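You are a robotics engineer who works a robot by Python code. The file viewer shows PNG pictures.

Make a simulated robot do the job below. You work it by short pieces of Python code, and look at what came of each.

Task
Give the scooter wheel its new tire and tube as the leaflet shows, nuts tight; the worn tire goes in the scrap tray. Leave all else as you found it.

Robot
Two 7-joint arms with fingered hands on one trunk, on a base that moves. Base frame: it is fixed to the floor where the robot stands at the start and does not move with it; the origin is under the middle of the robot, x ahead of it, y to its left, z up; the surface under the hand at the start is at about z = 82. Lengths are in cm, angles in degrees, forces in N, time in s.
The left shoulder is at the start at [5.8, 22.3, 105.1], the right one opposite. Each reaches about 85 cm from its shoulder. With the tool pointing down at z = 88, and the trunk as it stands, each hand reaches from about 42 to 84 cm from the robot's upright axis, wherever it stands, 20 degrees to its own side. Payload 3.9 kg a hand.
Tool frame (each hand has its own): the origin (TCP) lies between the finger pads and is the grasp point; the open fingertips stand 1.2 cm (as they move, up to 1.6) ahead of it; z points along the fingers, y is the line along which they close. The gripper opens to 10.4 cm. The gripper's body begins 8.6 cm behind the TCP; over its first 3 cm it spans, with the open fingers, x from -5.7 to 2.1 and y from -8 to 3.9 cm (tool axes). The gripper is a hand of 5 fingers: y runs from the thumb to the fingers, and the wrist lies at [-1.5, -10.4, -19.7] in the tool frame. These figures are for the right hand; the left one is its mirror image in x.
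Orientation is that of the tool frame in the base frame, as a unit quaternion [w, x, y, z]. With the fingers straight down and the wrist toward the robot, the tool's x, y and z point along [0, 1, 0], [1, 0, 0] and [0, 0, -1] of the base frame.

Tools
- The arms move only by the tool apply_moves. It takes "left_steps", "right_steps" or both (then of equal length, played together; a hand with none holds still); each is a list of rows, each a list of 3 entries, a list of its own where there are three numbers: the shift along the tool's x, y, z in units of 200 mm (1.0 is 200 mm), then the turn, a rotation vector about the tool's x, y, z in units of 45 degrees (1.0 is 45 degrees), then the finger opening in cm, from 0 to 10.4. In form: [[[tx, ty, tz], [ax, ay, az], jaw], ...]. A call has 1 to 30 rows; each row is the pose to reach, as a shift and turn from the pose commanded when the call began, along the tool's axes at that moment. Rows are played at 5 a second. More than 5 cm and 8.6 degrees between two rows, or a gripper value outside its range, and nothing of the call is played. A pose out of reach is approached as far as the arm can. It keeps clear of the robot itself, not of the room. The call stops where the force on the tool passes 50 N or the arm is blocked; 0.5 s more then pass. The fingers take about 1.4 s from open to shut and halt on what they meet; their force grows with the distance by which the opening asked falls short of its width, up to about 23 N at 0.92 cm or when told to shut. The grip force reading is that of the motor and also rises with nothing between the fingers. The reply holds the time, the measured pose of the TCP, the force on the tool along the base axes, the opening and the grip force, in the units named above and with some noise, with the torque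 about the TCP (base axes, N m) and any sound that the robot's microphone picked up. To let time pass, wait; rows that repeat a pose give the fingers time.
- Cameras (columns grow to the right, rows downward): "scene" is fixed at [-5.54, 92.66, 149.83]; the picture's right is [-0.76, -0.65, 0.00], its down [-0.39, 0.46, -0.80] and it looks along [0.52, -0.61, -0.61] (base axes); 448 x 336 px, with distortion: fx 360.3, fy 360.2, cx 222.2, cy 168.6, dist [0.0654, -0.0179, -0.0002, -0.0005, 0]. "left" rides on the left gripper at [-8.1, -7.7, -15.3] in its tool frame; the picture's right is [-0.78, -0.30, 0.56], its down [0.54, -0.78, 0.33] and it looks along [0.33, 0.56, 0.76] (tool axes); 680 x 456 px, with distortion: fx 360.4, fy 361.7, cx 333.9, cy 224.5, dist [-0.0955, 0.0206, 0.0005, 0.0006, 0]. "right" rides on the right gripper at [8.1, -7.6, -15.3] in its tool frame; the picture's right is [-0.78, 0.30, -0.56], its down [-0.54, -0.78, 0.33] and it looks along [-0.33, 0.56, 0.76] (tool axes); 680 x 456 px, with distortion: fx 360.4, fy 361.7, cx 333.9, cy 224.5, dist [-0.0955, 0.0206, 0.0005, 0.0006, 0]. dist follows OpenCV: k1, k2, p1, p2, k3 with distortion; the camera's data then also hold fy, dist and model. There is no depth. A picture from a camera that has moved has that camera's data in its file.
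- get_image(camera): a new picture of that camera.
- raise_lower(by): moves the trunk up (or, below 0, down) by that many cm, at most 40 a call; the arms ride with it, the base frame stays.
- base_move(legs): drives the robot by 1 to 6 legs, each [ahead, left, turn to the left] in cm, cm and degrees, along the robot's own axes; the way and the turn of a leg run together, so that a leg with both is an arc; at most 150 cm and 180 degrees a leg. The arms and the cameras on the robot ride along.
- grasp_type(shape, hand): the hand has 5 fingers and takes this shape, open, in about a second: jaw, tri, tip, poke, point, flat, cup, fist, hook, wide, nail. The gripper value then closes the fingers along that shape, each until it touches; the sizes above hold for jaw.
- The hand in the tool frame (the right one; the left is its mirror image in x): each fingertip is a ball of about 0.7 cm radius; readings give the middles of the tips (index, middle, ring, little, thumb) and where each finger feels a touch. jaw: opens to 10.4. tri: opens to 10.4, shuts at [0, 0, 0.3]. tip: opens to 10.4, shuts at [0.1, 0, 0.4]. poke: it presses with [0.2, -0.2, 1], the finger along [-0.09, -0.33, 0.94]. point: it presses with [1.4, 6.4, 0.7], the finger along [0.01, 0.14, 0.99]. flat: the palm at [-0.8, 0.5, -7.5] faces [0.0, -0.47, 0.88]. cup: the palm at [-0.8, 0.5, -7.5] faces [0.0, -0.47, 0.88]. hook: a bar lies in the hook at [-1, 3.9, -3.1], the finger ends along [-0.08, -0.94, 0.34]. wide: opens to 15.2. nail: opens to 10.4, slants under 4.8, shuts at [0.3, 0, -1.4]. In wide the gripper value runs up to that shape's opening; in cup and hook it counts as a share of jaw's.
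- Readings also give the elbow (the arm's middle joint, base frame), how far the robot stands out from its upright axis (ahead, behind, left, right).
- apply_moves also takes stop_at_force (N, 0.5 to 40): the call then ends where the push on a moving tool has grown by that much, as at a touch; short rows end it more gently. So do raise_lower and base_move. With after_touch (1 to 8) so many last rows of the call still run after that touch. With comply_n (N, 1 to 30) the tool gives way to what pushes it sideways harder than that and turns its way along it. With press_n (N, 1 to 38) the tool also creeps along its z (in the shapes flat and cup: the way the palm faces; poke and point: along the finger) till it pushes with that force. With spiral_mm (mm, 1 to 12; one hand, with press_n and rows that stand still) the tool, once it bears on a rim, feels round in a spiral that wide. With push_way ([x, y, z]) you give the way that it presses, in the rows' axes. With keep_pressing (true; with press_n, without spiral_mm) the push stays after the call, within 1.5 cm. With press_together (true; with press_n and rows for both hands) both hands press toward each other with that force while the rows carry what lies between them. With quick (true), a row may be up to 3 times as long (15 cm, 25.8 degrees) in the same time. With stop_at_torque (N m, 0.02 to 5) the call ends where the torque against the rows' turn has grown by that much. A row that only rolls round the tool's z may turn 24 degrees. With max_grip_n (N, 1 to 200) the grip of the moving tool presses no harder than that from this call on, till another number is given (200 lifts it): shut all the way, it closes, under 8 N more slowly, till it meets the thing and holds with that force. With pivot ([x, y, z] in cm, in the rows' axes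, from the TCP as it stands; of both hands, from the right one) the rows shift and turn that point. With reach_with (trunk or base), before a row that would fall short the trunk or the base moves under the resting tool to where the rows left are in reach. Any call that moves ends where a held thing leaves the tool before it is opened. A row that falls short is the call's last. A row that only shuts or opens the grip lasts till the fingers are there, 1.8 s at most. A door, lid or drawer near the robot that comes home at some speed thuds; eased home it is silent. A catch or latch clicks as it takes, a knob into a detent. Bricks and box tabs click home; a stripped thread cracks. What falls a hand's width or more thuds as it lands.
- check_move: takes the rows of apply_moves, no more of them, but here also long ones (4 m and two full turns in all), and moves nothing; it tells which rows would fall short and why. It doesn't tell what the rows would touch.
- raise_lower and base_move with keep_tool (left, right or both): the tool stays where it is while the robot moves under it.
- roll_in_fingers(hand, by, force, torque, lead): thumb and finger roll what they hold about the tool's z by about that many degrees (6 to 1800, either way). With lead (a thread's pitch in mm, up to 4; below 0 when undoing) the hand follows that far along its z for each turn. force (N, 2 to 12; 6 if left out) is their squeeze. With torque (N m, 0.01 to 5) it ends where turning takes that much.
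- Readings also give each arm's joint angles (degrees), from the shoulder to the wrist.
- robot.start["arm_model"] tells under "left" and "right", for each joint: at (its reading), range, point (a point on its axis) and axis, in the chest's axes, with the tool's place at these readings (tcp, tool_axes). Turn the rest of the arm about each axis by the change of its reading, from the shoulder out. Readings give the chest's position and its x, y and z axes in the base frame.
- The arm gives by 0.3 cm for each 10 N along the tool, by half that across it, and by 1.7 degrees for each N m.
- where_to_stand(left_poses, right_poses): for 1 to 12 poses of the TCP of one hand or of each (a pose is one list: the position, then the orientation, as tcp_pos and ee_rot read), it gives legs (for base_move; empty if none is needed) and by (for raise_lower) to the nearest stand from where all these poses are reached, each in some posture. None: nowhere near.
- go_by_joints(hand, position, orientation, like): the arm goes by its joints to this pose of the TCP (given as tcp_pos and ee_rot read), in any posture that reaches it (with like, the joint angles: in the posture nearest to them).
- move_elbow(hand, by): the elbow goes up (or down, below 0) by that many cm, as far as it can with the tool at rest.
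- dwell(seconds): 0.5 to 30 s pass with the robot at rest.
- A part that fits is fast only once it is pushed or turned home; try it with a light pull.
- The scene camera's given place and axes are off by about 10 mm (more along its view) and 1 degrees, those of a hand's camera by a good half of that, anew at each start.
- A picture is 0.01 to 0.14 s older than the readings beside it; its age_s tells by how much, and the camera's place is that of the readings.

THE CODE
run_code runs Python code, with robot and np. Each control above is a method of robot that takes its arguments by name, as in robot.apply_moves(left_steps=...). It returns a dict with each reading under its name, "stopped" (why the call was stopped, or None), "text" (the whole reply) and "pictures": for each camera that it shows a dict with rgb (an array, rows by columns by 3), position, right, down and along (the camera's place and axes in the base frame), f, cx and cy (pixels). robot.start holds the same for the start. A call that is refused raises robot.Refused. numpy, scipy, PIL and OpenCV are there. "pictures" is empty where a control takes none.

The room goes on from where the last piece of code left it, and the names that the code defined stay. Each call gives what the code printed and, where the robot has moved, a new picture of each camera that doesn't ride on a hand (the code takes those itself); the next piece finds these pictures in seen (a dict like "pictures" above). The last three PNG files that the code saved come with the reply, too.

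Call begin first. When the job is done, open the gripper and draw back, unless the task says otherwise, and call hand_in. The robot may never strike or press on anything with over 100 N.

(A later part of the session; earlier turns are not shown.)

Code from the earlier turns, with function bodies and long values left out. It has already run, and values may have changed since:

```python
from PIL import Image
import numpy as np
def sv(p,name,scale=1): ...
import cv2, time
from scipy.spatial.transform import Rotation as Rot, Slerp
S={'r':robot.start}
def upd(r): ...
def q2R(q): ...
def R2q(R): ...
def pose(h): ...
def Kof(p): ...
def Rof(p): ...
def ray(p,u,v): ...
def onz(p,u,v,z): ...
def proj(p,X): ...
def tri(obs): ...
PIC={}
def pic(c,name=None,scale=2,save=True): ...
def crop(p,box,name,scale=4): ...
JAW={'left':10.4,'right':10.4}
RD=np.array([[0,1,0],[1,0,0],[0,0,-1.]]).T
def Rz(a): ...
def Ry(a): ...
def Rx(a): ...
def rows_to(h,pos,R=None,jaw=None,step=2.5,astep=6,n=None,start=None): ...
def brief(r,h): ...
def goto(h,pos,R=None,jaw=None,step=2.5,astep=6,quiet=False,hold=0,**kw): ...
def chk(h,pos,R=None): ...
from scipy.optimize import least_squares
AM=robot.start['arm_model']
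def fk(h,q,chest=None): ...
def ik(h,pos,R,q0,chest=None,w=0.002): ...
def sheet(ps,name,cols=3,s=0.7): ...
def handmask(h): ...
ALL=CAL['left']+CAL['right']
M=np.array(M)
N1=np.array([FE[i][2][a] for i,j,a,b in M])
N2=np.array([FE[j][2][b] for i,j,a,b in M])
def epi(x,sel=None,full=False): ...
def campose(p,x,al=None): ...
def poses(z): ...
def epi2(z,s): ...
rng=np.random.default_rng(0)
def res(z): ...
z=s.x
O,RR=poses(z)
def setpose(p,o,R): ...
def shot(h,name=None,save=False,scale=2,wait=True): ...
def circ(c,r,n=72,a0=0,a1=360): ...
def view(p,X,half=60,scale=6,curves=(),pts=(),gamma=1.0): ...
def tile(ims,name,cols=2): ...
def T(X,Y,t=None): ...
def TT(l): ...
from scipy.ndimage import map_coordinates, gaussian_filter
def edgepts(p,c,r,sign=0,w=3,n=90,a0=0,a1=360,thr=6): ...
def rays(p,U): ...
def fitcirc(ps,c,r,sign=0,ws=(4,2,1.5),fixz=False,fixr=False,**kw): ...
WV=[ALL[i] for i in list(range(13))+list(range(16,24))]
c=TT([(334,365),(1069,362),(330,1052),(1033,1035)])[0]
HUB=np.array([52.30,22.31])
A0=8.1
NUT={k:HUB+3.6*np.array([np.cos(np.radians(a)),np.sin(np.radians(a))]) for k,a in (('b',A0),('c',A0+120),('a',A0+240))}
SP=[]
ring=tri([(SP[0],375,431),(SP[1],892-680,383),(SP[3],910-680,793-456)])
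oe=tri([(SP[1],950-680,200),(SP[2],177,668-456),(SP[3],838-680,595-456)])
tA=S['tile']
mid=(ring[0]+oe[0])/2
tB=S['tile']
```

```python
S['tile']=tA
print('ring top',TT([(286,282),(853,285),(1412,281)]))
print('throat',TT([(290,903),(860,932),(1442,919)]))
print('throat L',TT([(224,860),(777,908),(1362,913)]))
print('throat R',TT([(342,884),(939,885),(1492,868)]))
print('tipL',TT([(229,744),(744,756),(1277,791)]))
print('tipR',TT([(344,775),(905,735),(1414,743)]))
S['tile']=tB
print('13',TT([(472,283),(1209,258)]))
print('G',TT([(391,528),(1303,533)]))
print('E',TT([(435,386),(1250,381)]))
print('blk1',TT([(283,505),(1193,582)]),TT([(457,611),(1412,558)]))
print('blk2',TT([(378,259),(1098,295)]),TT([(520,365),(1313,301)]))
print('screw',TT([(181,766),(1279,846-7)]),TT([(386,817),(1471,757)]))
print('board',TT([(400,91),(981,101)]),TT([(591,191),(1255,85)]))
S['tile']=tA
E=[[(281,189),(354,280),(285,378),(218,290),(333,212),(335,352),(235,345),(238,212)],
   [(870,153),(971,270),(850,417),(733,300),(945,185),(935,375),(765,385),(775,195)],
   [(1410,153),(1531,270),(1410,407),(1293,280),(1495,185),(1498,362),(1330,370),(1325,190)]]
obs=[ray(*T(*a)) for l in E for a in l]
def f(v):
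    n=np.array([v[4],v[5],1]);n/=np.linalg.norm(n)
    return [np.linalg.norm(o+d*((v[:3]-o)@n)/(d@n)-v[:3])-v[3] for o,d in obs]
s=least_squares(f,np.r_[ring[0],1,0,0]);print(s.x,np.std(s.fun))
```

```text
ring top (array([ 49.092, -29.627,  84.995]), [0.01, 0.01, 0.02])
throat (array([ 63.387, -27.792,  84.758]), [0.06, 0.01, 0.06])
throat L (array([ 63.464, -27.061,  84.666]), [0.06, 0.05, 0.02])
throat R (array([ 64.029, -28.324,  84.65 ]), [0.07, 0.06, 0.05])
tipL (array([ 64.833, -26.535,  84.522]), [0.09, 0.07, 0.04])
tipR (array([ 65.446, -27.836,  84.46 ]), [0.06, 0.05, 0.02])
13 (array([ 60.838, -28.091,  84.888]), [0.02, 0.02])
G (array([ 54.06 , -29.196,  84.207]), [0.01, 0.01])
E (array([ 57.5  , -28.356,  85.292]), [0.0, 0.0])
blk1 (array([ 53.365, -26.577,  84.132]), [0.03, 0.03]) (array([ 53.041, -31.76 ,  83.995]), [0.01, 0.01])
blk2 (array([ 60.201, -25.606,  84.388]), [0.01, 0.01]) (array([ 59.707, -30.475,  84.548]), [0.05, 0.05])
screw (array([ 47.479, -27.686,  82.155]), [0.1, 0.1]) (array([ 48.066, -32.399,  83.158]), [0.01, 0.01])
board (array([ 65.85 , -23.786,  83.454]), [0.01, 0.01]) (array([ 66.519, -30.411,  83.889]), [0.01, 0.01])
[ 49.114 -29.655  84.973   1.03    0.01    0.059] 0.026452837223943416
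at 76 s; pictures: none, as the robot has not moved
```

```python
def u2(a): return np.array([np.cos(np.radians(a)),np.sin(np.radians(a))])
RING0=np.array([49.10,-29.64]); SA=7.9
def P7(p,R): return [float(a) for a in list(p)+R2q(R)]
g=np.r_[RING0+7*u2(SA),84.8]
print(robot.where_to_stand(right_poses=[P7(g,Rz(98)@RD),P7(g+[0,0,12],Rz(98)@RD)])['text'])
def iks(h,pos,R,chest=None,n=12):
    rg=np.array(AM[h]['range']); out=[]
    for i in range(n):
        q,e=ik(h,pos,R,rng.uniform(rg[:,0],rg[:,1]),chest,w=0.0)
        if e<0.2 and not any(np.abs(q-o).max()<10 for o in out): out.append(q)
    return out
np.set_printoptions(precision=1,suppress=True,linewidth=160)
for q in iks('right',g,Rz(98)@RD): print(q,fk('right',q)[2][3])
cp,cR=np.array(S['r']['chest position']),np.array(S['r']['chest axes']).T
print(cp,cR)
np.set_printoptions(precision=3,suppress=True,linewidth=160)
```

```text
legs: [[7.5, 0.0, 0.0]]
by: 0.0
[100.   47.2 -93.6  63.1 -51.3  83.3  94.8] [ 29.4 -45.1 105.8]
[ 91.6  46.7 -77.6  63.1 118.8 -88.5 -81.7] [ 29.3 -45.  102.8]
[117.   -6.6 128.2  63.1  77.8  98.7  35.8] [ 37.1 -20.3 114.4]
[-64.5 136.6  55.3  63.1 149.9 -75.2 -94.8] [ 29.9 -43.8 111.5]
[  1.8  -0.  106.2] [[ 1.   0.   0.2]
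 [-0.   1.   0. ]
 [-0.2 -0.   1. ]]
at 76 s; pictures: scene
```

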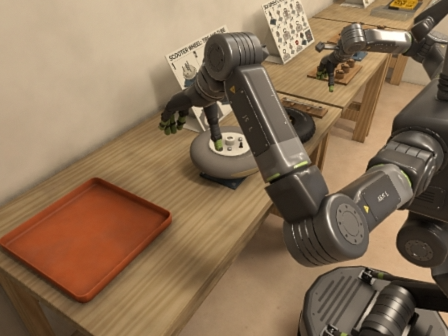

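```python
r=goto('right',[50,-28,100],Rz(0)@RD,quiet=True)
r=upd(robot.raise_lower(by=12)); print(r['text'])
cp,cR=np.array(S['r']['chest position']),np.array(S['r']['chest axes']).T
np.set_printoptions(precision=1,suppress=True,linewidth=160)
q0=np.array([60,40,-60,70,110,-70,-70.])
print('pick',ik('right',g,Rz(98)@RD,q0))
for by in (22,35):
  for k,ths in (('a',(-20,20,60,100)),('b',(20,60,100)),('c',(-70,100,130,160))):
    for th in ths:
        p=np.r_[NUT[k]+7*u2(th-90),93.3]
        q,e=ik('right',p,Rz(th)@RD,q0,(cp+[0,by,0],cR)); print(by,k,th,q,round(e,2))
np.set_printoptions(precision=3,suppress=True,linewidth=160)
```

```text
time: 80.3
left_tcp_pos: [40.04, 48.11, 123.96]
left_ee_rot: [0.0, 0.706, 0.708, 0.0]
left_wrist_force: [-0.3, -0.3, 0.3]
left_wrist_torque: [0.04, 0.01, 0.03]
left_gripper_width: 10.38
left_gripper_force: 0.0
left_shape: jaw
left_fingertips: [[-0.53, 5.77, 0.26], [1.14, 5.88, 0.37], [2.77, 6.0, 0.08], [4.27, 5.77, -1.85], [0.0, -5.93, 0.19]]
left_joint angles: [6.3, 108.6, 24.4, 93.1, 105.0, -80.0, 11.0]
left_elbow: [2.98, 53.01, 129.37]
right_tcp_pos: [50.2, -27.96, 111.96]
right_ee_rot: [-0.001, 0.707, 0.707, -0.001]
right_wrist_force: [-0.4, 0.0, -0.3]
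right_wrist_torque: [0.02, -0.02, -0.01]
right_gripper_width: 10.37
right_gripper_force: 0.0
right_shape: jaw
right_fingertips: [[0.59, 5.74, 0.33], [-1.1, 5.93, 0.37], [-2.77, 5.87, 0.04], [-4.3, 5.75, -1.93], [-0.05, -5.95, 0.23]]
right_joint angles: [90.1, 58.3, -62.3, 107.1, -110.1, 89.5, -136.1]
right_elbow: [20.9, -49.29, 118.44]
trunk travel left (down, up): [-30.0, 9.2]
robot x, y, heading: [-0.12, -0.41, 0.2]
stands out: [57.7, 36.9, 59.8, 56.8]
chest position: [-2.06, 0.19, 118.38]
chest axes: [[0.9994, 0.0, -0.0335], [0.0, 1.0, -0.0007], [0.0335, 0.0007, 0.9994]]
pick (array([ 70.6,  32. , -64.9,  37. , 105.4, -88.3, -98.5]), np.float64(0.002858048911396634))
22 a -20 [  50.4   18.4  -49.7  109.6   15.  -112.7   67.9] 0.0
22 a 20 [ 55.4  28.4 -49.4 101.   40.  -82.5  31.6] 0.0
22 a 60 [ 71.9  27.5 -66.1  76.9  79.9 -63.8 -17.7] 0.0
22 a 100 [ 79.7   8.4 -68.8  41.  102.4 -80.9 -72.1] 0.0
22 b 20 [ 62.5  20.7 -54.8  86.2  40.5 -77.3  30.4] 0.0
22 b 60 [ 77.4  16.1 -70.3  57.2  84.8 -61.2 -25.4] 0.0
22 b 100 [ 85.7  -9.3 -67.6   7.4 102.8 -79.3 -87.7] 1.73
22 c -70 [  91.2   -1.1  -98.8   85.1   74.6 -115.   153.9] 0.0
22 c 100 [ 80.3   1.1 -69.8  37.6 101.4 -78.1 -69. ] 0.0
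22 c 130 [  85.8  -17.   -69.2    7.4  102.1  -93.  -105.5] 1.62
22 c 160 [  86.5  -22.4  -73.3    7.4   99.1 -102.9 -127.2] 3.06
35 a -20 [  43.6   37.4  -38.   116.1   24.5 -103.7   60. ] 0.0
35 a 20 [ 53.5  47.5 -46.4 101.9  54.1 -72.3  21.4] 0.0
35 a 60 [ 70.5  41.6 -63.5  76.5  91.  -65.6 -33. ] 0.0
35 a 100 [ 78.2  22.9 -66.5  46.  104.7 -87.2 -79.9] 0.0
35 b 20 [ 60.3  37.8 -51.2  90.   51.9 -71.6  20.1] 0.0
35 b 60 [ 75.5  30.2 -66.6  60.4  91.8 -65.1 -37.5] 0.0
35 b 100 [ 85.8   2.2 -66.4   7.5 102.7 -88.7 -96.4] 0.79
35 c -70 [  90.6   21.5  -98.1  104.5   69.3 -115.   150.6] 0.0
35 c 100 [ 77.7  18.9 -67.5  50.3 103.5 -83.2 -72.8] 0.0
35 c 130 [  83.     1.8  -70.2   24.2  104.  -101.1 -105.6] 0.01
35 c 160 [  85.9  -11.5  -75.     8.3   98.  -114.  -135.7] 0.2
at 80 s; pictures: scene
```

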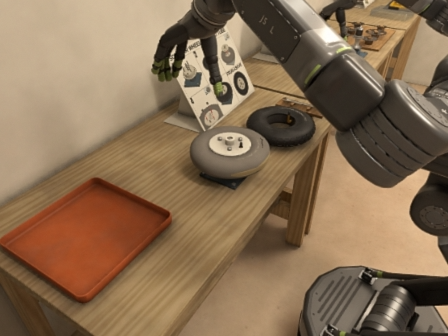

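```python
p=seen['scene']; sv(p,'a.png',3)
for z_ in (20,28):
    print(z_,onz(p,302,322,z_),onz(p,312,288,z_),onz(p,345,267,z_))
print('leg foot',onz(p,296,246,0))
print('edge',onz(p,180,335,82),onz(p,300,165,82))
r=upd(robot.go_by_joints(hand='right',position=[50,-25,112],orientation=R2q(Rz(60)@RD),like=[70,40,-60,77,90,-65,-35]))
brief(r,'right'); print(r['right_joint angles'])
```

```text
20 [19.951 16.225 20.   ] [24.32  0.67 20.  ] [ 18.73 -18.    20.  ]
28 [18.381 20.935 28.   ] [22.48   6.338 28.   ] [ 17.234 -11.181  28.   ]
leg foot [ 47.971 -30.753   0.   ]
edge [24.216 70.223 82.   ] [34.877  7.604 82.   ]
right t 86.5 pos [49.91, -25.0, 112.04] q [0.0, 0.259, 0.966, 0.002] F [0.1, -0.2, -0.2] T [-0.01, -0.04, 0.01] w 10.37 gf 0.1 stop None
[89.1, 55.2, -62.6, 89.3, 104.0, -81.4, -24.2]
at 86 s; pictures: scene, a.png
```

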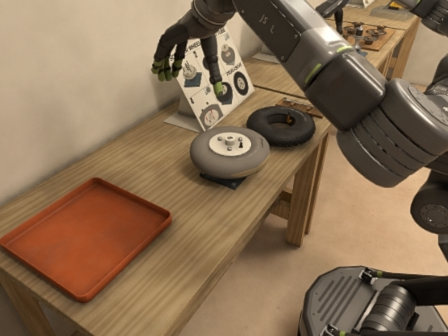

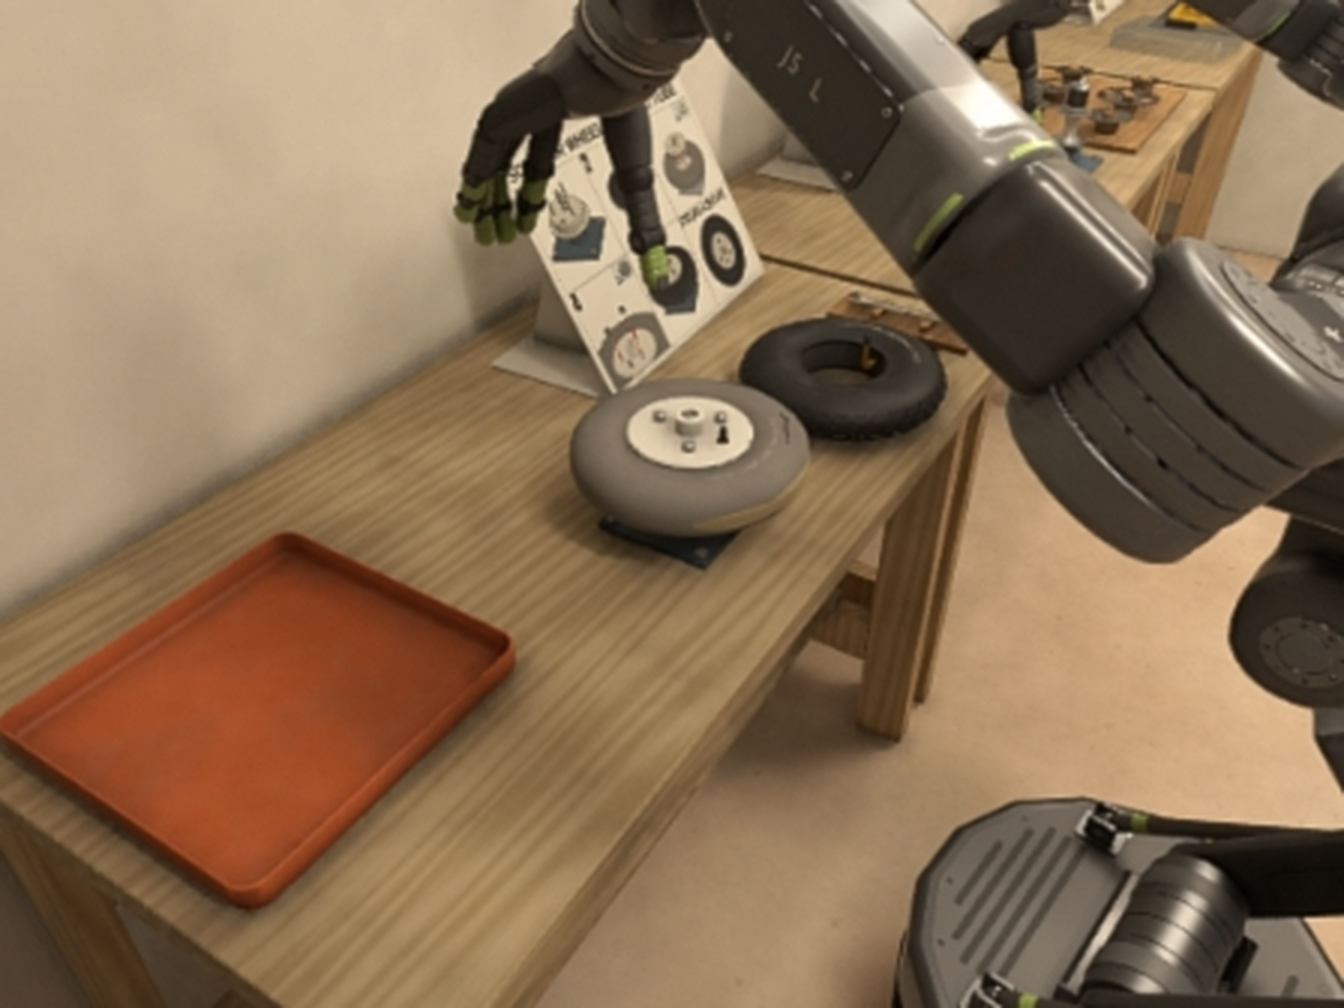

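```python
r=upd(robot.base_move(legs=[[8,0,0]])); print(r['robot x, y, heading'],r['stopped'])
r=goto('right',np.r_[RING0+7*u2(SA),96],Rz(SA+90)@RD); print(r['right_joint angles'])
for sh in ('tri','nail','tip','jaw'):
    r=upd(robot.grasp_type(shape=sh,hand='right')); JAW['right']=10.4
    print(sh,r['right_gripper_width'],r['right_fingertips'])
    for j in (4,2.3,1.3):
        r=goto('right',None,None,jaw=j,quiet=True); print(sh,j,r['right_gripper_width'],r['right_fingertips'])
    PIC[sh]=shot('right')
sheet([PIC[k] for k in ('tri','nail','tip','jaw')],'a.png',2,1.0)
```

```text
[8.03, -0.07, -0.0] None
right t 90.8 pos [56.12, -28.6, 96.11] q [-0.001, -0.07, 0.998, 0.0] F [-0.4, 0.3, -0.4] T [0.02, 0.01, 0.0] w 10.37 gf 0.0 stop None
   >> right joints allow a turn about the tool's z of: [230.0, -100.0]
[72.2, 53.0, -64.2, 76.5, 112.5, -88.4, -76.3]
tri 10.19 [[0.87, 5.8, 0.31], [-0.86, 5.95, 0.44], [-2.5, -0.71, -5.18], [-3.58, -0.96, -5.64], [-0.05, -5.95, 0.23]]
tri 4 3.87 [[0.8, 2.61, 0.39], [-0.9, 2.7, 0.39], [-2.5, -0.7, -5.56], [-3.6, -0.84, -6.17], [0.05, -2.8, 0.26]]
tri 2.3 2.11 [[0.91, 1.66, 0.39], [-0.86, 1.69, 0.3], [-2.5, -0.7, -5.56], [-3.63, -0.72, -6.33], [0.13, -1.38, 0.17]]
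tri 1.3 1.37 [[0.84, 1.3, 0.44], [-0.84, 1.32, 0.32], [-2.49, -0.67, -5.46], [-3.65, -0.81, -6.18], [-0.02, -1.19, 0.22]]
nail 9.74 [[0.12, 5.55, 0.33], [-0.91, -0.4, -4.49], [-2.49, -0.67, -5.46], [-3.65, -0.85, -6.2], [-0.04, -5.7, 0.24]]
nail 4 3.99 [[0.08, 2.68, -1.37], [-0.86, -0.4, -4.7], [-2.49, -0.67, -5.46], [-3.65, -0.85, -6.2], [0.13, -2.82, -1.56]]
nail 2.3 2.27 [[0.3, 1.81, -1.26], [-0.86, -0.4, -4.7], [-2.49, -0.67, -5.46], [-3.65, -0.85, -6.2], [0.17, -2.01, -1.52]]
nail 1.3 1.3 [[0.28, 1.21, -1.38], [-0.86, -0.4, -4.7], [-2.57, -0.66, -5.68], [-3.69, -0.83, -6.18], [0.26, -1.35, -1.52]]
tip 9.65 [[0.0, 5.72, 0.29], [-0.86, -0.4, -4.7], [-2.5, -0.76, -5.5], [-3.69, -0.83, -6.18], [0.09, -5.74, 0.27]]
tip 4 3.99 [[0.05, 2.62, 0.39], [-0.86, -0.4, -4.7], [-2.5, -0.76, -5.5], [-3.63, -0.8, -6.26], [0.1, -2.83, 0.29]]
tip 2.3 2.18 [[0.01, 1.85, 0.34], [-0.86, -0.4, -4.7], [-2.5, -0.76, -5.5], [-3.55, -0.84, -6.11], [0.01, -1.96, 0.31]]
tip 1.3 1.37 [[0.13, 1.03, 0.26], [-0.96, -0.34, -4.82], [-2.49, -0.68, -5.6], [-3.64, -0.78, -6.3], [0.18, -1.0, 0.17]]
jaw 9.81 [[0.55, 5.42, 0.34], [-1.13, 5.07, 0.4], [-2.75, 5.22, 0.19], [-4.38, 4.62, -1.43], [-0.04, -5.79, 0.2]]
jaw 4 3.96 [[0.62, 2.56, 0.37], [-1.07, 2.85, 0.38], [-2.75, 2.79, -0.02], [-4.21, 2.99, -1.2], [0.03, -2.76, 0.35]]
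jaw 2.3 2.26 [[0.62, 1.86, 0.37], [-1.11, 1.87, 0.36], [-2.79, 1.94, 0.02], [-4.3, 2.07, -1.2], [0.03, -1.87, 0.26]]
jaw 1.3 1.32 [[0.55, 0.84, 0.26], [-1.08, 1.29, 0.33], [-2.71, 1.3, 0.0], [-4.29, 1.63, -1.17], [0.13, -0.52, 0.0]]
at 114 s; pictures: scene, a.png
```

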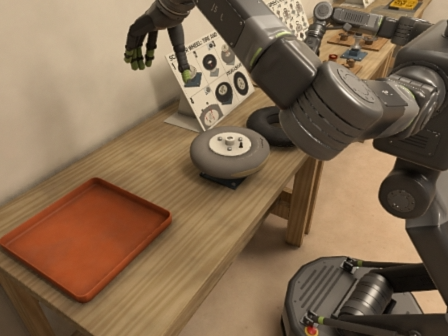

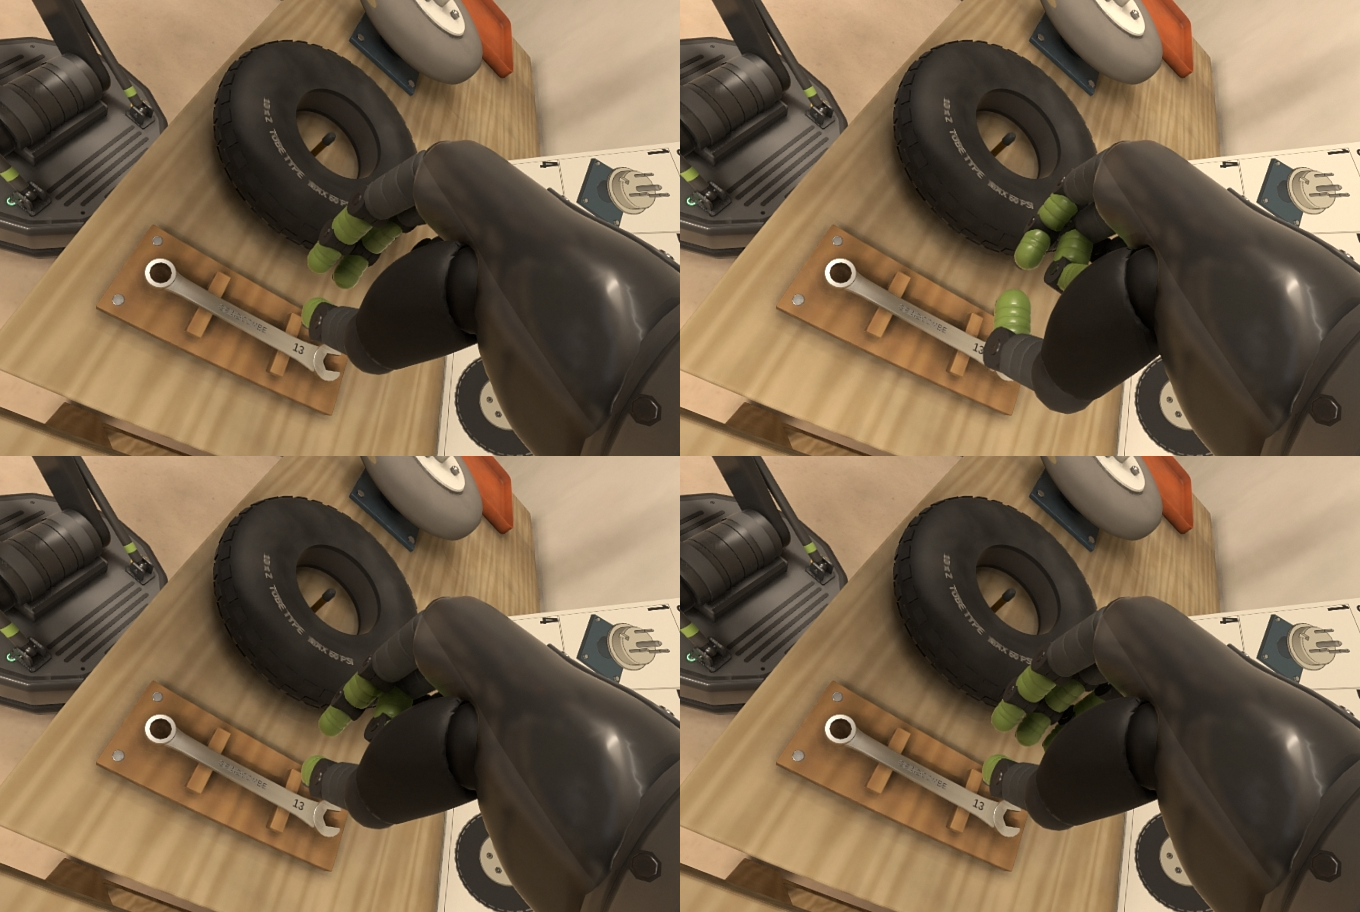

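```python
p=PIC['jaw']
tile([view(p,[49.1,-29.64,84.95],half=35,scale=8,curves=[circ([49.1,-29.64,84.95],1.03)]),view(p,[63.4,-27.8,84.7],half=35,scale=8,pts=[[63.4,-27.8,84.7],[63.46,-27.06,84.66]]),view(p,[56,-28.7,84.7],half=70,scale=4)],'a.png',3)
p=PIC['nail']; tp,tR=p['tcp']
tips=[tp+tR@np.array(t) for t in p['tips']]
tile([view(p,(tips[0]+tips[4])/2,half=70,scale=6,pts=[tips[0],tips[4]])],'b.png',1)
```

```text
at 114 s; pictures: a.png, b.png
```

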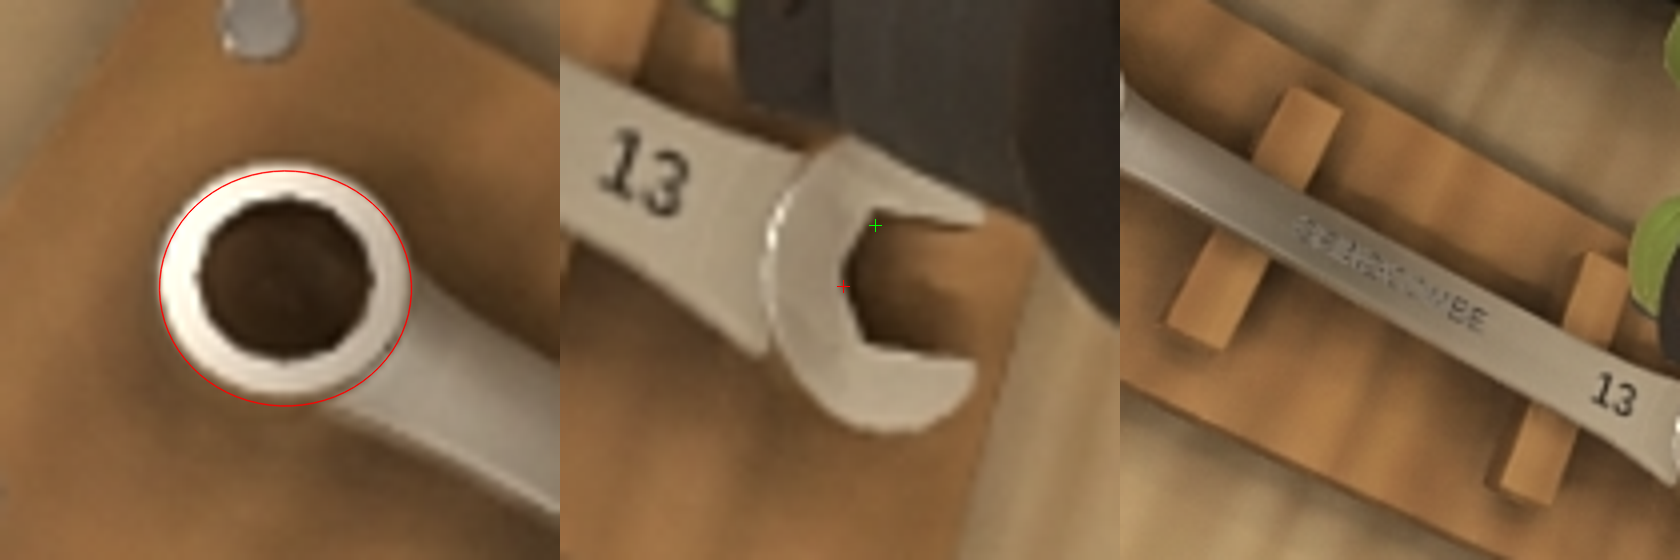

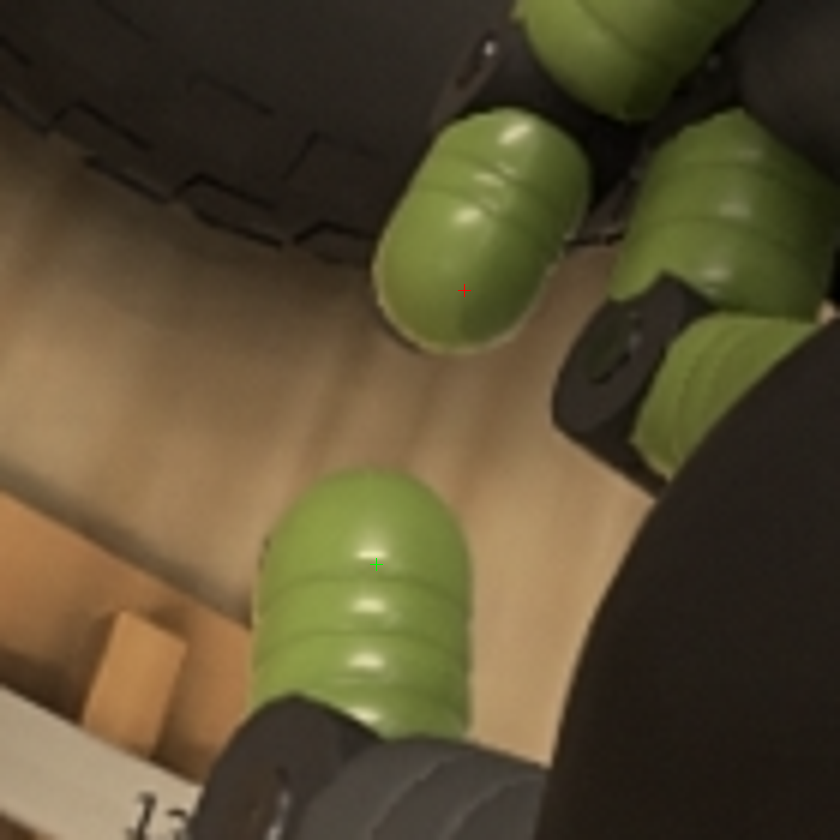

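```python
tile([view(PIC['jaw'],[49.1,-29.64,84.95],half=35,scale=8),view(PIC['jaw'],[63.4,-27.8,84.7],half=35,scale=8),view(PIC['jaw'],[56,-28.7,84.7],half=70,scale=4)],'a.png',3); tC=S['tile']
def TM(l): return tri([T(x,y,t) for t,x,y in l])
print('13',TM([(tB,472,283),(tB,1209,258),(tC,1615,396)]))
print('G',TM([(tB,391,528),(tB,1303,533),(tC,1305,227)]))
print('E',TM([(tB,435,386),(tB,1250,381),(tC,1478,321)]))
print('ring',TM([(tA,286,282),(tA,853,285),(tA,1412,281),(tC,285,278)]))
print('throat',TM([(tA,290,903),(tA,860,932),(tA,1442,919),(tC,840,275)]))
print('blk1 far-left',TM([(tB,283,505),(tB,1193,582),(tC,1341,108)]))
print('blk1 near-right',TM([(tB,457,611),(tB,1412,558),(tC,1168,320)]))
print('blk2 far-left',TM([(tB,378,259),(tB,1098,295),(tC,1628,270)]))
print('blk2 near-right',TM([(tB,520,365),(tB,1313,301),(tC,1500,485)]))
import os
os.remove('a.png')
```

```text
13 (array([ 60.856, -28.104,  84.839]), [0.02, 0.01, 0.01])
G (array([ 53.876, -28.987,  84.912]), [0.03, 0.04, 0.02])
E (array([ 57.653, -28.477,  84.859]), [0.04, 0.01, 0.04])
ring (array([ 49.077, -29.614,  85.023]), [0.03, 0.02, 0.02, 0.04])
throat (array([ 63.311, -27.77 ,  84.849]), [0.08, 0.03, 0.06, 0.07])
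blk1 far-left (array([ 53.275, -26.531,  84.384]), [0.02, 0.06, 0.07])
blk1 near-right (array([ 52.918, -31.568,  84.487]), [0.01, 0.05, 0.04])
blk2 far-left (array([ 60.113, -25.602,  84.441]), [0.06, 0.05, 0.11])
blk2 near-right (array([ 59.851, -30.592,  84.215]), [0.05, 0.06, 0.03])
at 114 s; pictures: none, as the robot has not moved
```

```python
ii=np.where(np.abs(epi2(z,slice(None)))<0.5)[0]
PT=[]
for k in ii:
    i,j=M[k,:2]; d1=RR[i]@N1[k];d2=RR[j]@N2[k]; d1=d1/np.linalg.norm(d1);d2=d2/np.linalg.norm(d2)
    if d1@d2>np.cos(np.radians(18)): continue
    t=np.linalg.lstsq(np.c_[d1,-d2],O[j]-O[i],rcond=None)[0]; PT.append((O[i]+t[0]*d1+O[j]+t[1]*d2)/2)
PT=np.array(PT); rr=np.linalg.norm(PT[:,:2]-HUB,axis=1)
for a in np.arange(3,13,0.5):
    m=(rr>=a)&(rr<a+.5)&(PT[:,2]>88)&(PT[:,2]<96)
    if m.sum(): print(a,m.sum(),np.median(PT[m,2]).round(2))
m=(PT[:,2]>81)&(PT[:,2]<83)&(PT[:,0]<70); print('table',m.sum(),np.median(PT[m,2]))
def ortho(p,c,zz,half=1.5,res=0.0075):
    n=int(2*half/res); a=(np.arange(n)-(n-1)/2)*res
    Y,X=np.meshgrid(-a,-a)   # up=+x, left=+y
    U=proj(p,np.c_[c[0]+X.ravel(),c[1]+Y.ravel(),np.full(n*n,zz)]).astype(np.float32).reshape(n,n,2)
    return cv2.remap(p['rgb'],U[...,0],U[...,1],cv2.INTER_CUBIC)
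def hexa(c,a,r=0.75): return np.array([np.array(c[:2])+r*u2(a+60*k) for k in range(6)])
def odraw(im,c,P,res=0.0075,col=(255,0,0)):
    n=im.shape[0]; Q=np.c_[(n-1)/2-(P[:,1]-c[1])/res,(n-1)/2-(P[:,0]-c[0])/res]
    cv2.polylines(im,[np.round(Q*16).astype(np.int32)],True,col,1,cv2.LINE_AA,4); return im
ims=[]
for k in 'abc':
    ims.append(np.mean([ortho(p,NUT[k],93.08) for p in [ALL[i] for i in (1,3,5,6,7,8,9,10,12,16,17,18,19,21)]],0).astype(np.uint8))
Image.fromarray(np.hstack(ims)).save('a.png')
```

```text
3.0 49 92.36
3.5 127 92.8
4.0 5 92.71
4.5 2 93.61
5.0 3 92.46
8.0 826 92.43
8.5 2534 92.44
9.5 217 92.34
10.0 291 92.29
11.5 2 91.34
12.0 2 90.82
table 43 82.22147839086627
at 114 s; pictures: a.png
```

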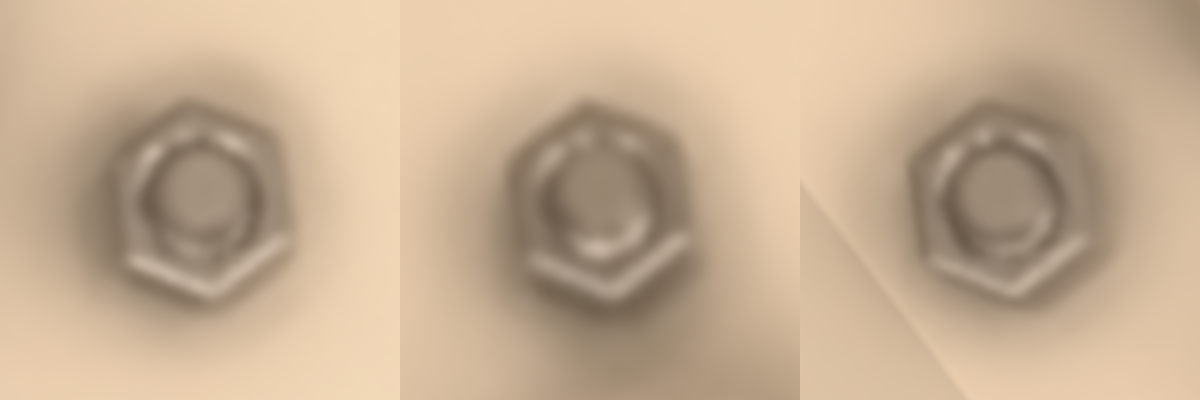

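```python
RING0=np.array([49.08,-29.62]); SA=7.4
print(np.degrees(np.arctan2(-28.104+29.614,60.856-49.077)),np.degrees(np.arctan2(-27.77+29.614,63.31-49.077)))
r=upd(robot.grasp_type(shape='tri',hand='right')); JAW['right']=10.4
GS=np.r_[RING0+8.7*u2(SA),85.0]; RS=Rz(SA+90)@RD
r=goto('right',GS+[0,0,4],RS,jaw=3.0)
r=goto('right',GS,RS,step=0.8,stop_at_force=4,hold=2)
print(r['right_fingertips'],r['right_joint angles'])
p=shot('right','g0')
```

```text
7.305145997483152 7.382010767144613
right t 116.7 pos [57.65, -28.73, 88.98] q [0.0, -0.066, 0.998, 0.0] F [0.5, 0.4, 0.4] T [0.0, 0.02, 0.02] w 3.66 gf 1.3 stop None
   >> right joints allow a turn about the tool's z of: [230.0, -100.0]
right t 118.9 pos [57.68, -28.52, 84.96] q [-0.001, -0.061, 0.998, 0.0] F [0.6, 0.4, 0.2] T [0.01, 0.03, 0.02] w 3.06 gf 0.1 stop None
   >> left_mean force: [0.21, 0.12, -0.12]
   >> right_mean force: [-0.03, 0.3, -0.08]
   >> right joints allow a turn about the tool's z of: [230.0, -100.0]
[[0.82, 2.21, 0.38], [-0.88, 2.15, 0.44], [-2.5, -0.64, -5.57], [-3.64, -0.82, -6.23], [-0.04, -2.27, 0.22]] [63.6, 47.2, -66.8, 66.0, 109.4, -80.0, -86.5]
at 119 s; pictures: scene, g0.png
```

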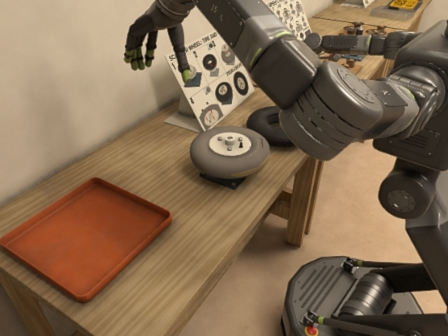

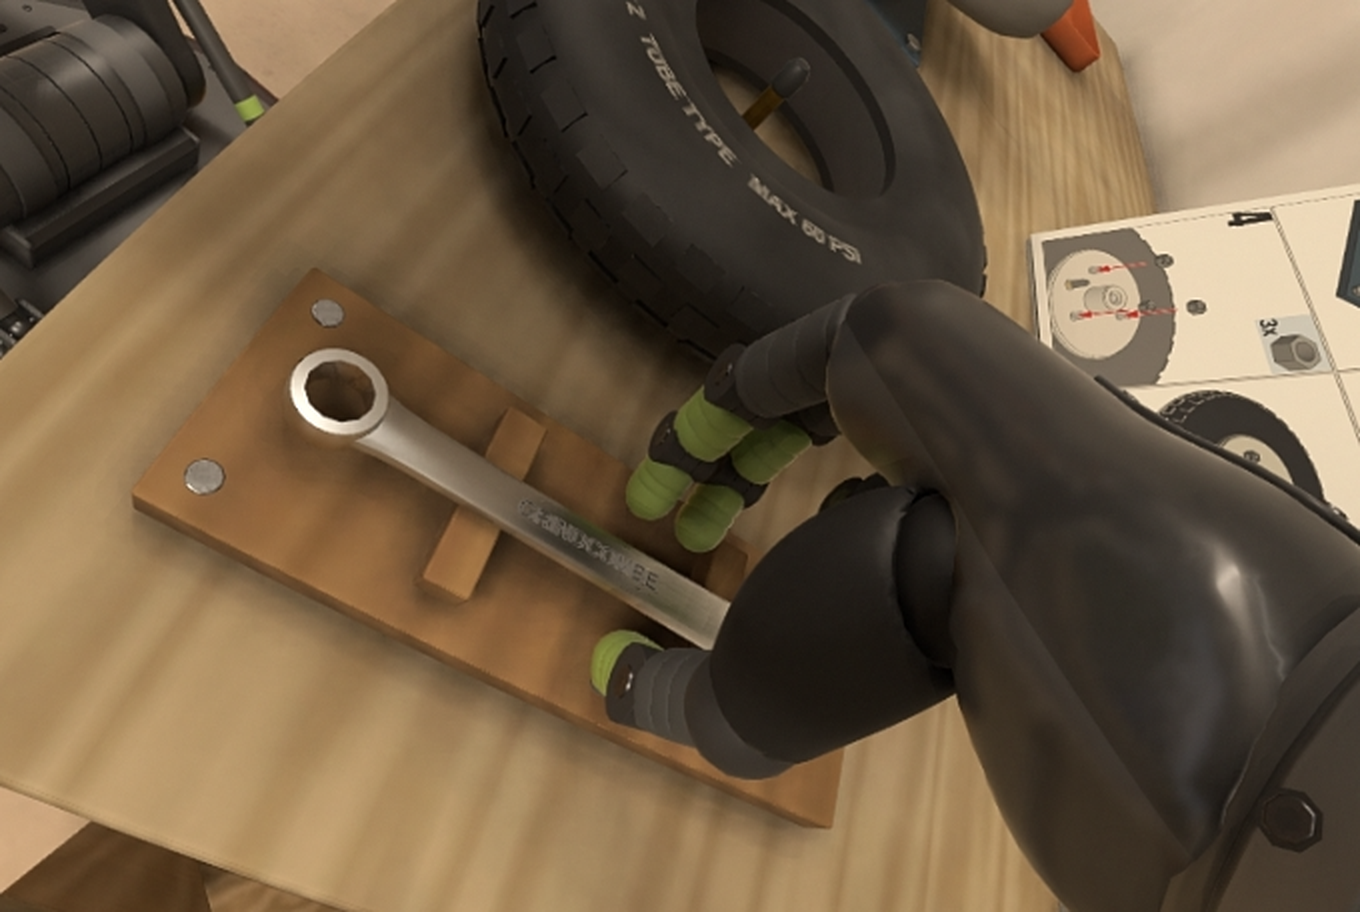

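```python
def grip(h,js,**kw):
    js=list(js) if hasattr(js,'__len__') else [js]
    JAW[h]=js[-1]
    r=upd(robot.apply_moves(**{h+'_steps':[[[0,0,0],[0,0,0],float(j)] for j in js]},**kw)); brief(r,h); print('   tips',r[h+'_fingertips']); return r
r=grip('right',[2.0,1.5,1.1,0.7,0,0,0])
p=shot('right','g1')
print(r['text'])
```

```text
right t 122.2 pos [57.71, -28.49, 85.28] q [0.0, -0.06, 0.998, 0.001] F [0.5, -0.3, 6.6] T [0.0, 0.02, -0.06] w 1.16 gf 23.1 stop None
   >> left_mean force: [-0.05, 0.03, -0.02]
   >> right_mean force: [0.14, -0.15, 2.54]
   >> right_touch: [[0.94, 0.7, 0.8], [-0.58, 0.78, 0.94], -, -, [-0.34, -0.48, 0.84]]
   >> right joints allow a turn about the tool's z of: [230.0, -100.0]
   tips [[0.85, 0.93, 0.19], [-0.93, 1.11, 0.28], [-2.49, -0.46, -6.51], [-3.73, -0.58, -7.01], [0.19, -0.45, 0.09]]
time: 122.2
left_tcp_pos: [47.94, 48.09, 123.95]
left_ee_rot: [0.002, 0.705, 0.709, -0.002]
left_wrist_force: [0.1, 0.7, -0.1]
left_mean force: [-0.05, 0.03, -0.02]
left_wrist_torque: [-0.01, 0.02, -0.03]
left_gripper_width: 10.38
left_gripper_force: 0.1
left_shape: jaw
left_fingertips: [[-0.53, 5.77, 0.26], [1.14, 5.88, 0.37], [2.77, 6.0, 0.08], [4.27, 5.77, -1.85], [0.0, -5.93, 0.19]]
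left_joint angles: [6.2, 108.0, 24.0, 93.5, 104.7, -79.6, 11.2]
left_elbow: [10.93, 53.25, 129.98]
right_tcp_pos: [57.71, -28.49, 85.28]
right_ee_rot: [0.0, -0.06, 0.998, 0.001]
right_wrist_force: [0.5, -0.3, 6.6]
right_mean force: [0.14, -0.15, 2.54]
right_wrist_torque: [0.0, 0.02, -0.06]
right_gripper_width: 1.16
right_gripper_force: 23.1
right_shape: tri
right_fingertips: [[0.85, 0.93, 0.19], [-0.93, 1.11, 0.28], [-2.49, -0.46, -6.51], [-3.73, -0.58, -7.01], [0.19, -0.45, 0.09]]
right_touch: [[0.94, 0.7, 0.8], [-0.58, 0.78, 0.94], -, -, [-0.34, -0.48, 0.84]]
right_joint angles: [63.8, 47.3, -66.7, 66.1, 109.5, -80.1, -86.2]
right_elbow: [31.01, -44.97, 108.55]
right joints allow a turn about the tool's z of: [230.0, -100.0]
trunk travel left (down, up): [-30.4, 8.7]
robot x, y, heading: [8.01, -0.07, -0.0]
stands out: [56.9, 36.5, 60.0, 52.3]
chest position: [5.86, 0.14, 119.04]
chest axes: [[0.9996, 0.0001, -0.0291], [-0.0001, 1.0, -0.0009], [0.0291, 0.0009, 0.9996]]
at 123 s; pictures: scene, g1.png
```

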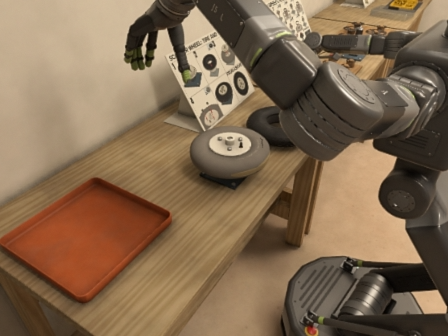

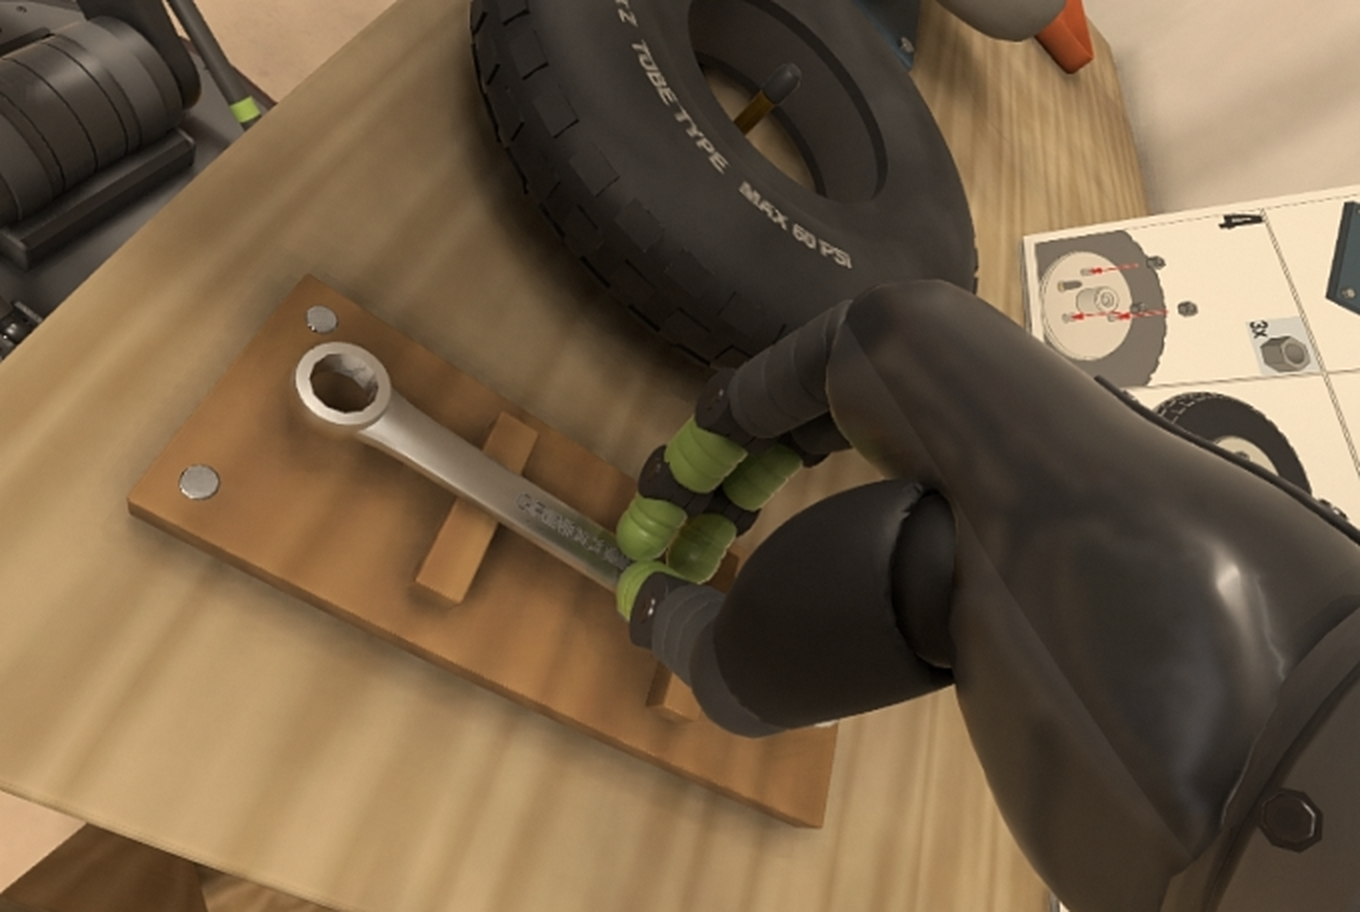

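```python
r=grip('right',[1.6,2.2,3.0,3.4,3.4])
r=goto('right',GS+[0,0,8],RS,hold=1)
p=shot('right')
def strip(p,o,ang,zz,s0=-2,s1=18,w=3.5,res=0.0125):
    s,t=np.meshgrid(np.arange(s0,s1,res),-np.arange(-w,w,res)); e=u2(ang);n=u2(ang+90)
    U=proj(p,np.c_[o[0]+s.ravel()*e[0]+t.ravel()*n[0],o[1]+s.ravel()*e[1]+t.ravel()*n[1],np.full(s.size,zz)]).astype(np.float32).reshape(*s.shape,2)
    im=cv2.remap(p['rgb'],U[...,0],U[...,1],cv2.INTER_CUBIC)
    for k in range(int(np.ceil(s0)),int(s1)):
        x_=int((k-s0)/res); cv2.drawMarker(im,(x_,int(w/res)),(255,0,0),cv2.MARKER_CROSS,8,1); cv2.putText(im,str(k),(x_-8,20),0,0.5,(255,255,255),1)
    return im
Image.fromarray(np.vstack([strip(q,RING0,SA,84.85,w=2.2) for q in (p,SP[1],PIC['jaw'])])).save('a.png')
```

```text
right t 125.6 pos [57.78, -28.47, 85.35] q [0.0, -0.06, 0.998, 0.001] F [-0.3, -0.1, 0.4] T [-0.04, 0.0, 0.01] w 3.39 gf 0.1 stop None
   >> left_mean force: [-0.07, 0.03, 0.05]
   >> right_mean force: [-0.06, 0.14, 0.25]
   >> right joints allow a turn about the tool's z of: [230.0, -100.0]
   tips [[0.8, 2.38, 0.44], [-0.83, 2.34, 0.37], [-2.45, -0.74, -5.53], [-3.55, -0.79, -6.19], [0.04, -2.42, 0.34]]
right t 126.8 pos [57.58, -28.41, 92.61] q [0.0, -0.064, 0.998, 0.0] F [-0.4, -0.5, -0.3] T [0.02, -0.01, -0.01] w 3.48 gf 0.0 stop None
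   >> right joints allow a turn about the tool's z of: [230.0, -100.0]
at 127 s; pictures: scene, a.png
```

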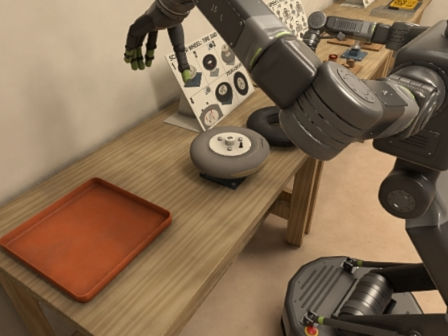

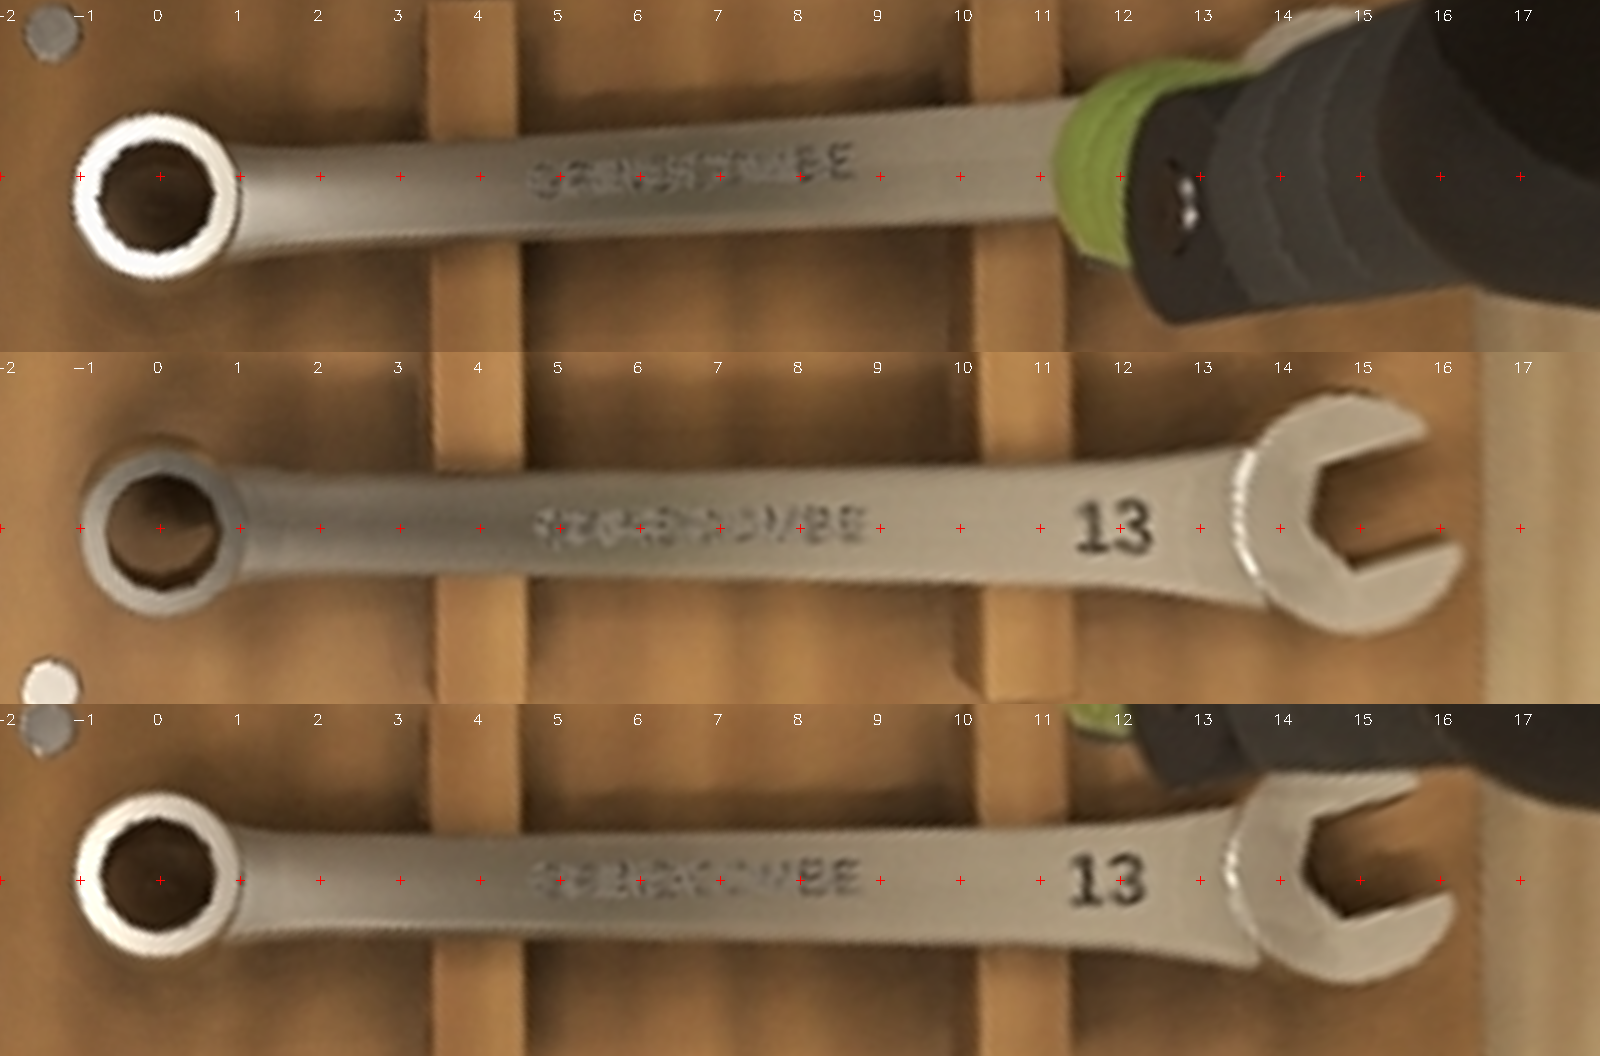

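```python
def settle(h,pos,R=None,tol=0.06,n=3,**kw):
    for i in range(n):
        p0,R0=pose(h)
        ea=0 if R is None else np.degrees(Rot.from_matrix(R0.T@R).magnitude())
        if np.linalg.norm(p0-pos)<tol and ea<0.3: break
        r=goto(h,pos,R,quiet=True,hold=1,**kw)
        if r['stopped']: break
    return S['r']
R1_=RING0-0.03*u2(SA)-0.25*u2(SA+90); SA1=SA+2.2
GS=np.r_[R1_+13.0*u2(SA1),84.5]; RS=Rz(SA1+90)@RD
r=goto('right',GS+[0,0,3],RS,jaw=3.4); settle('right',GS+[0,0,2],RS)
r=goto('right',GS,RS,step=0.5,stop_at_force=4,hold=2)
print(r['right_fingertips'],r['right_joint angles'])
p=shot('right','g0')
```

```text
right t 128.4 pos [61.8, -27.63, 87.56] q [0.001, -0.085, 0.996, -0.003] F [0.4, -0.5, -0.5] T [-0.03, -0.03, -0.01] w 3.48 gf 0.3 stop None
   >> right joints allow a turn about the tool's z of: [270.0, -40.0]
right t 131.7 pos [61.94, -27.59, 84.64] q [0.001, -0.079, 0.997, 0.002] F [1.8, 1.2, 1.7] T [0.02, 0.0, -0.06] w 3.5 gf 0.0 stop None
   >> left_mean force: [-0.21, -0.31, -0.06]
   >> right_mean force: [2.08, 0.67, 1.73]
   >> right_touch: [[1.26, 2.22, 0.59], -, -, -, -]
   >> right joints allow a turn about the tool's z of: [260.0, -30.0]
[[0.83, 2.36, 0.49], [-0.83, 2.34, 0.37], [-2.45, -0.74, -5.53], [-3.55, -0.79, -6.19], [-0.05, -2.56, 0.34]] [67.7, 36.9, -66.8, 48.5, 107.9, -84.9, -94.4]
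at 132 s; pictures: scene, g0.png
```

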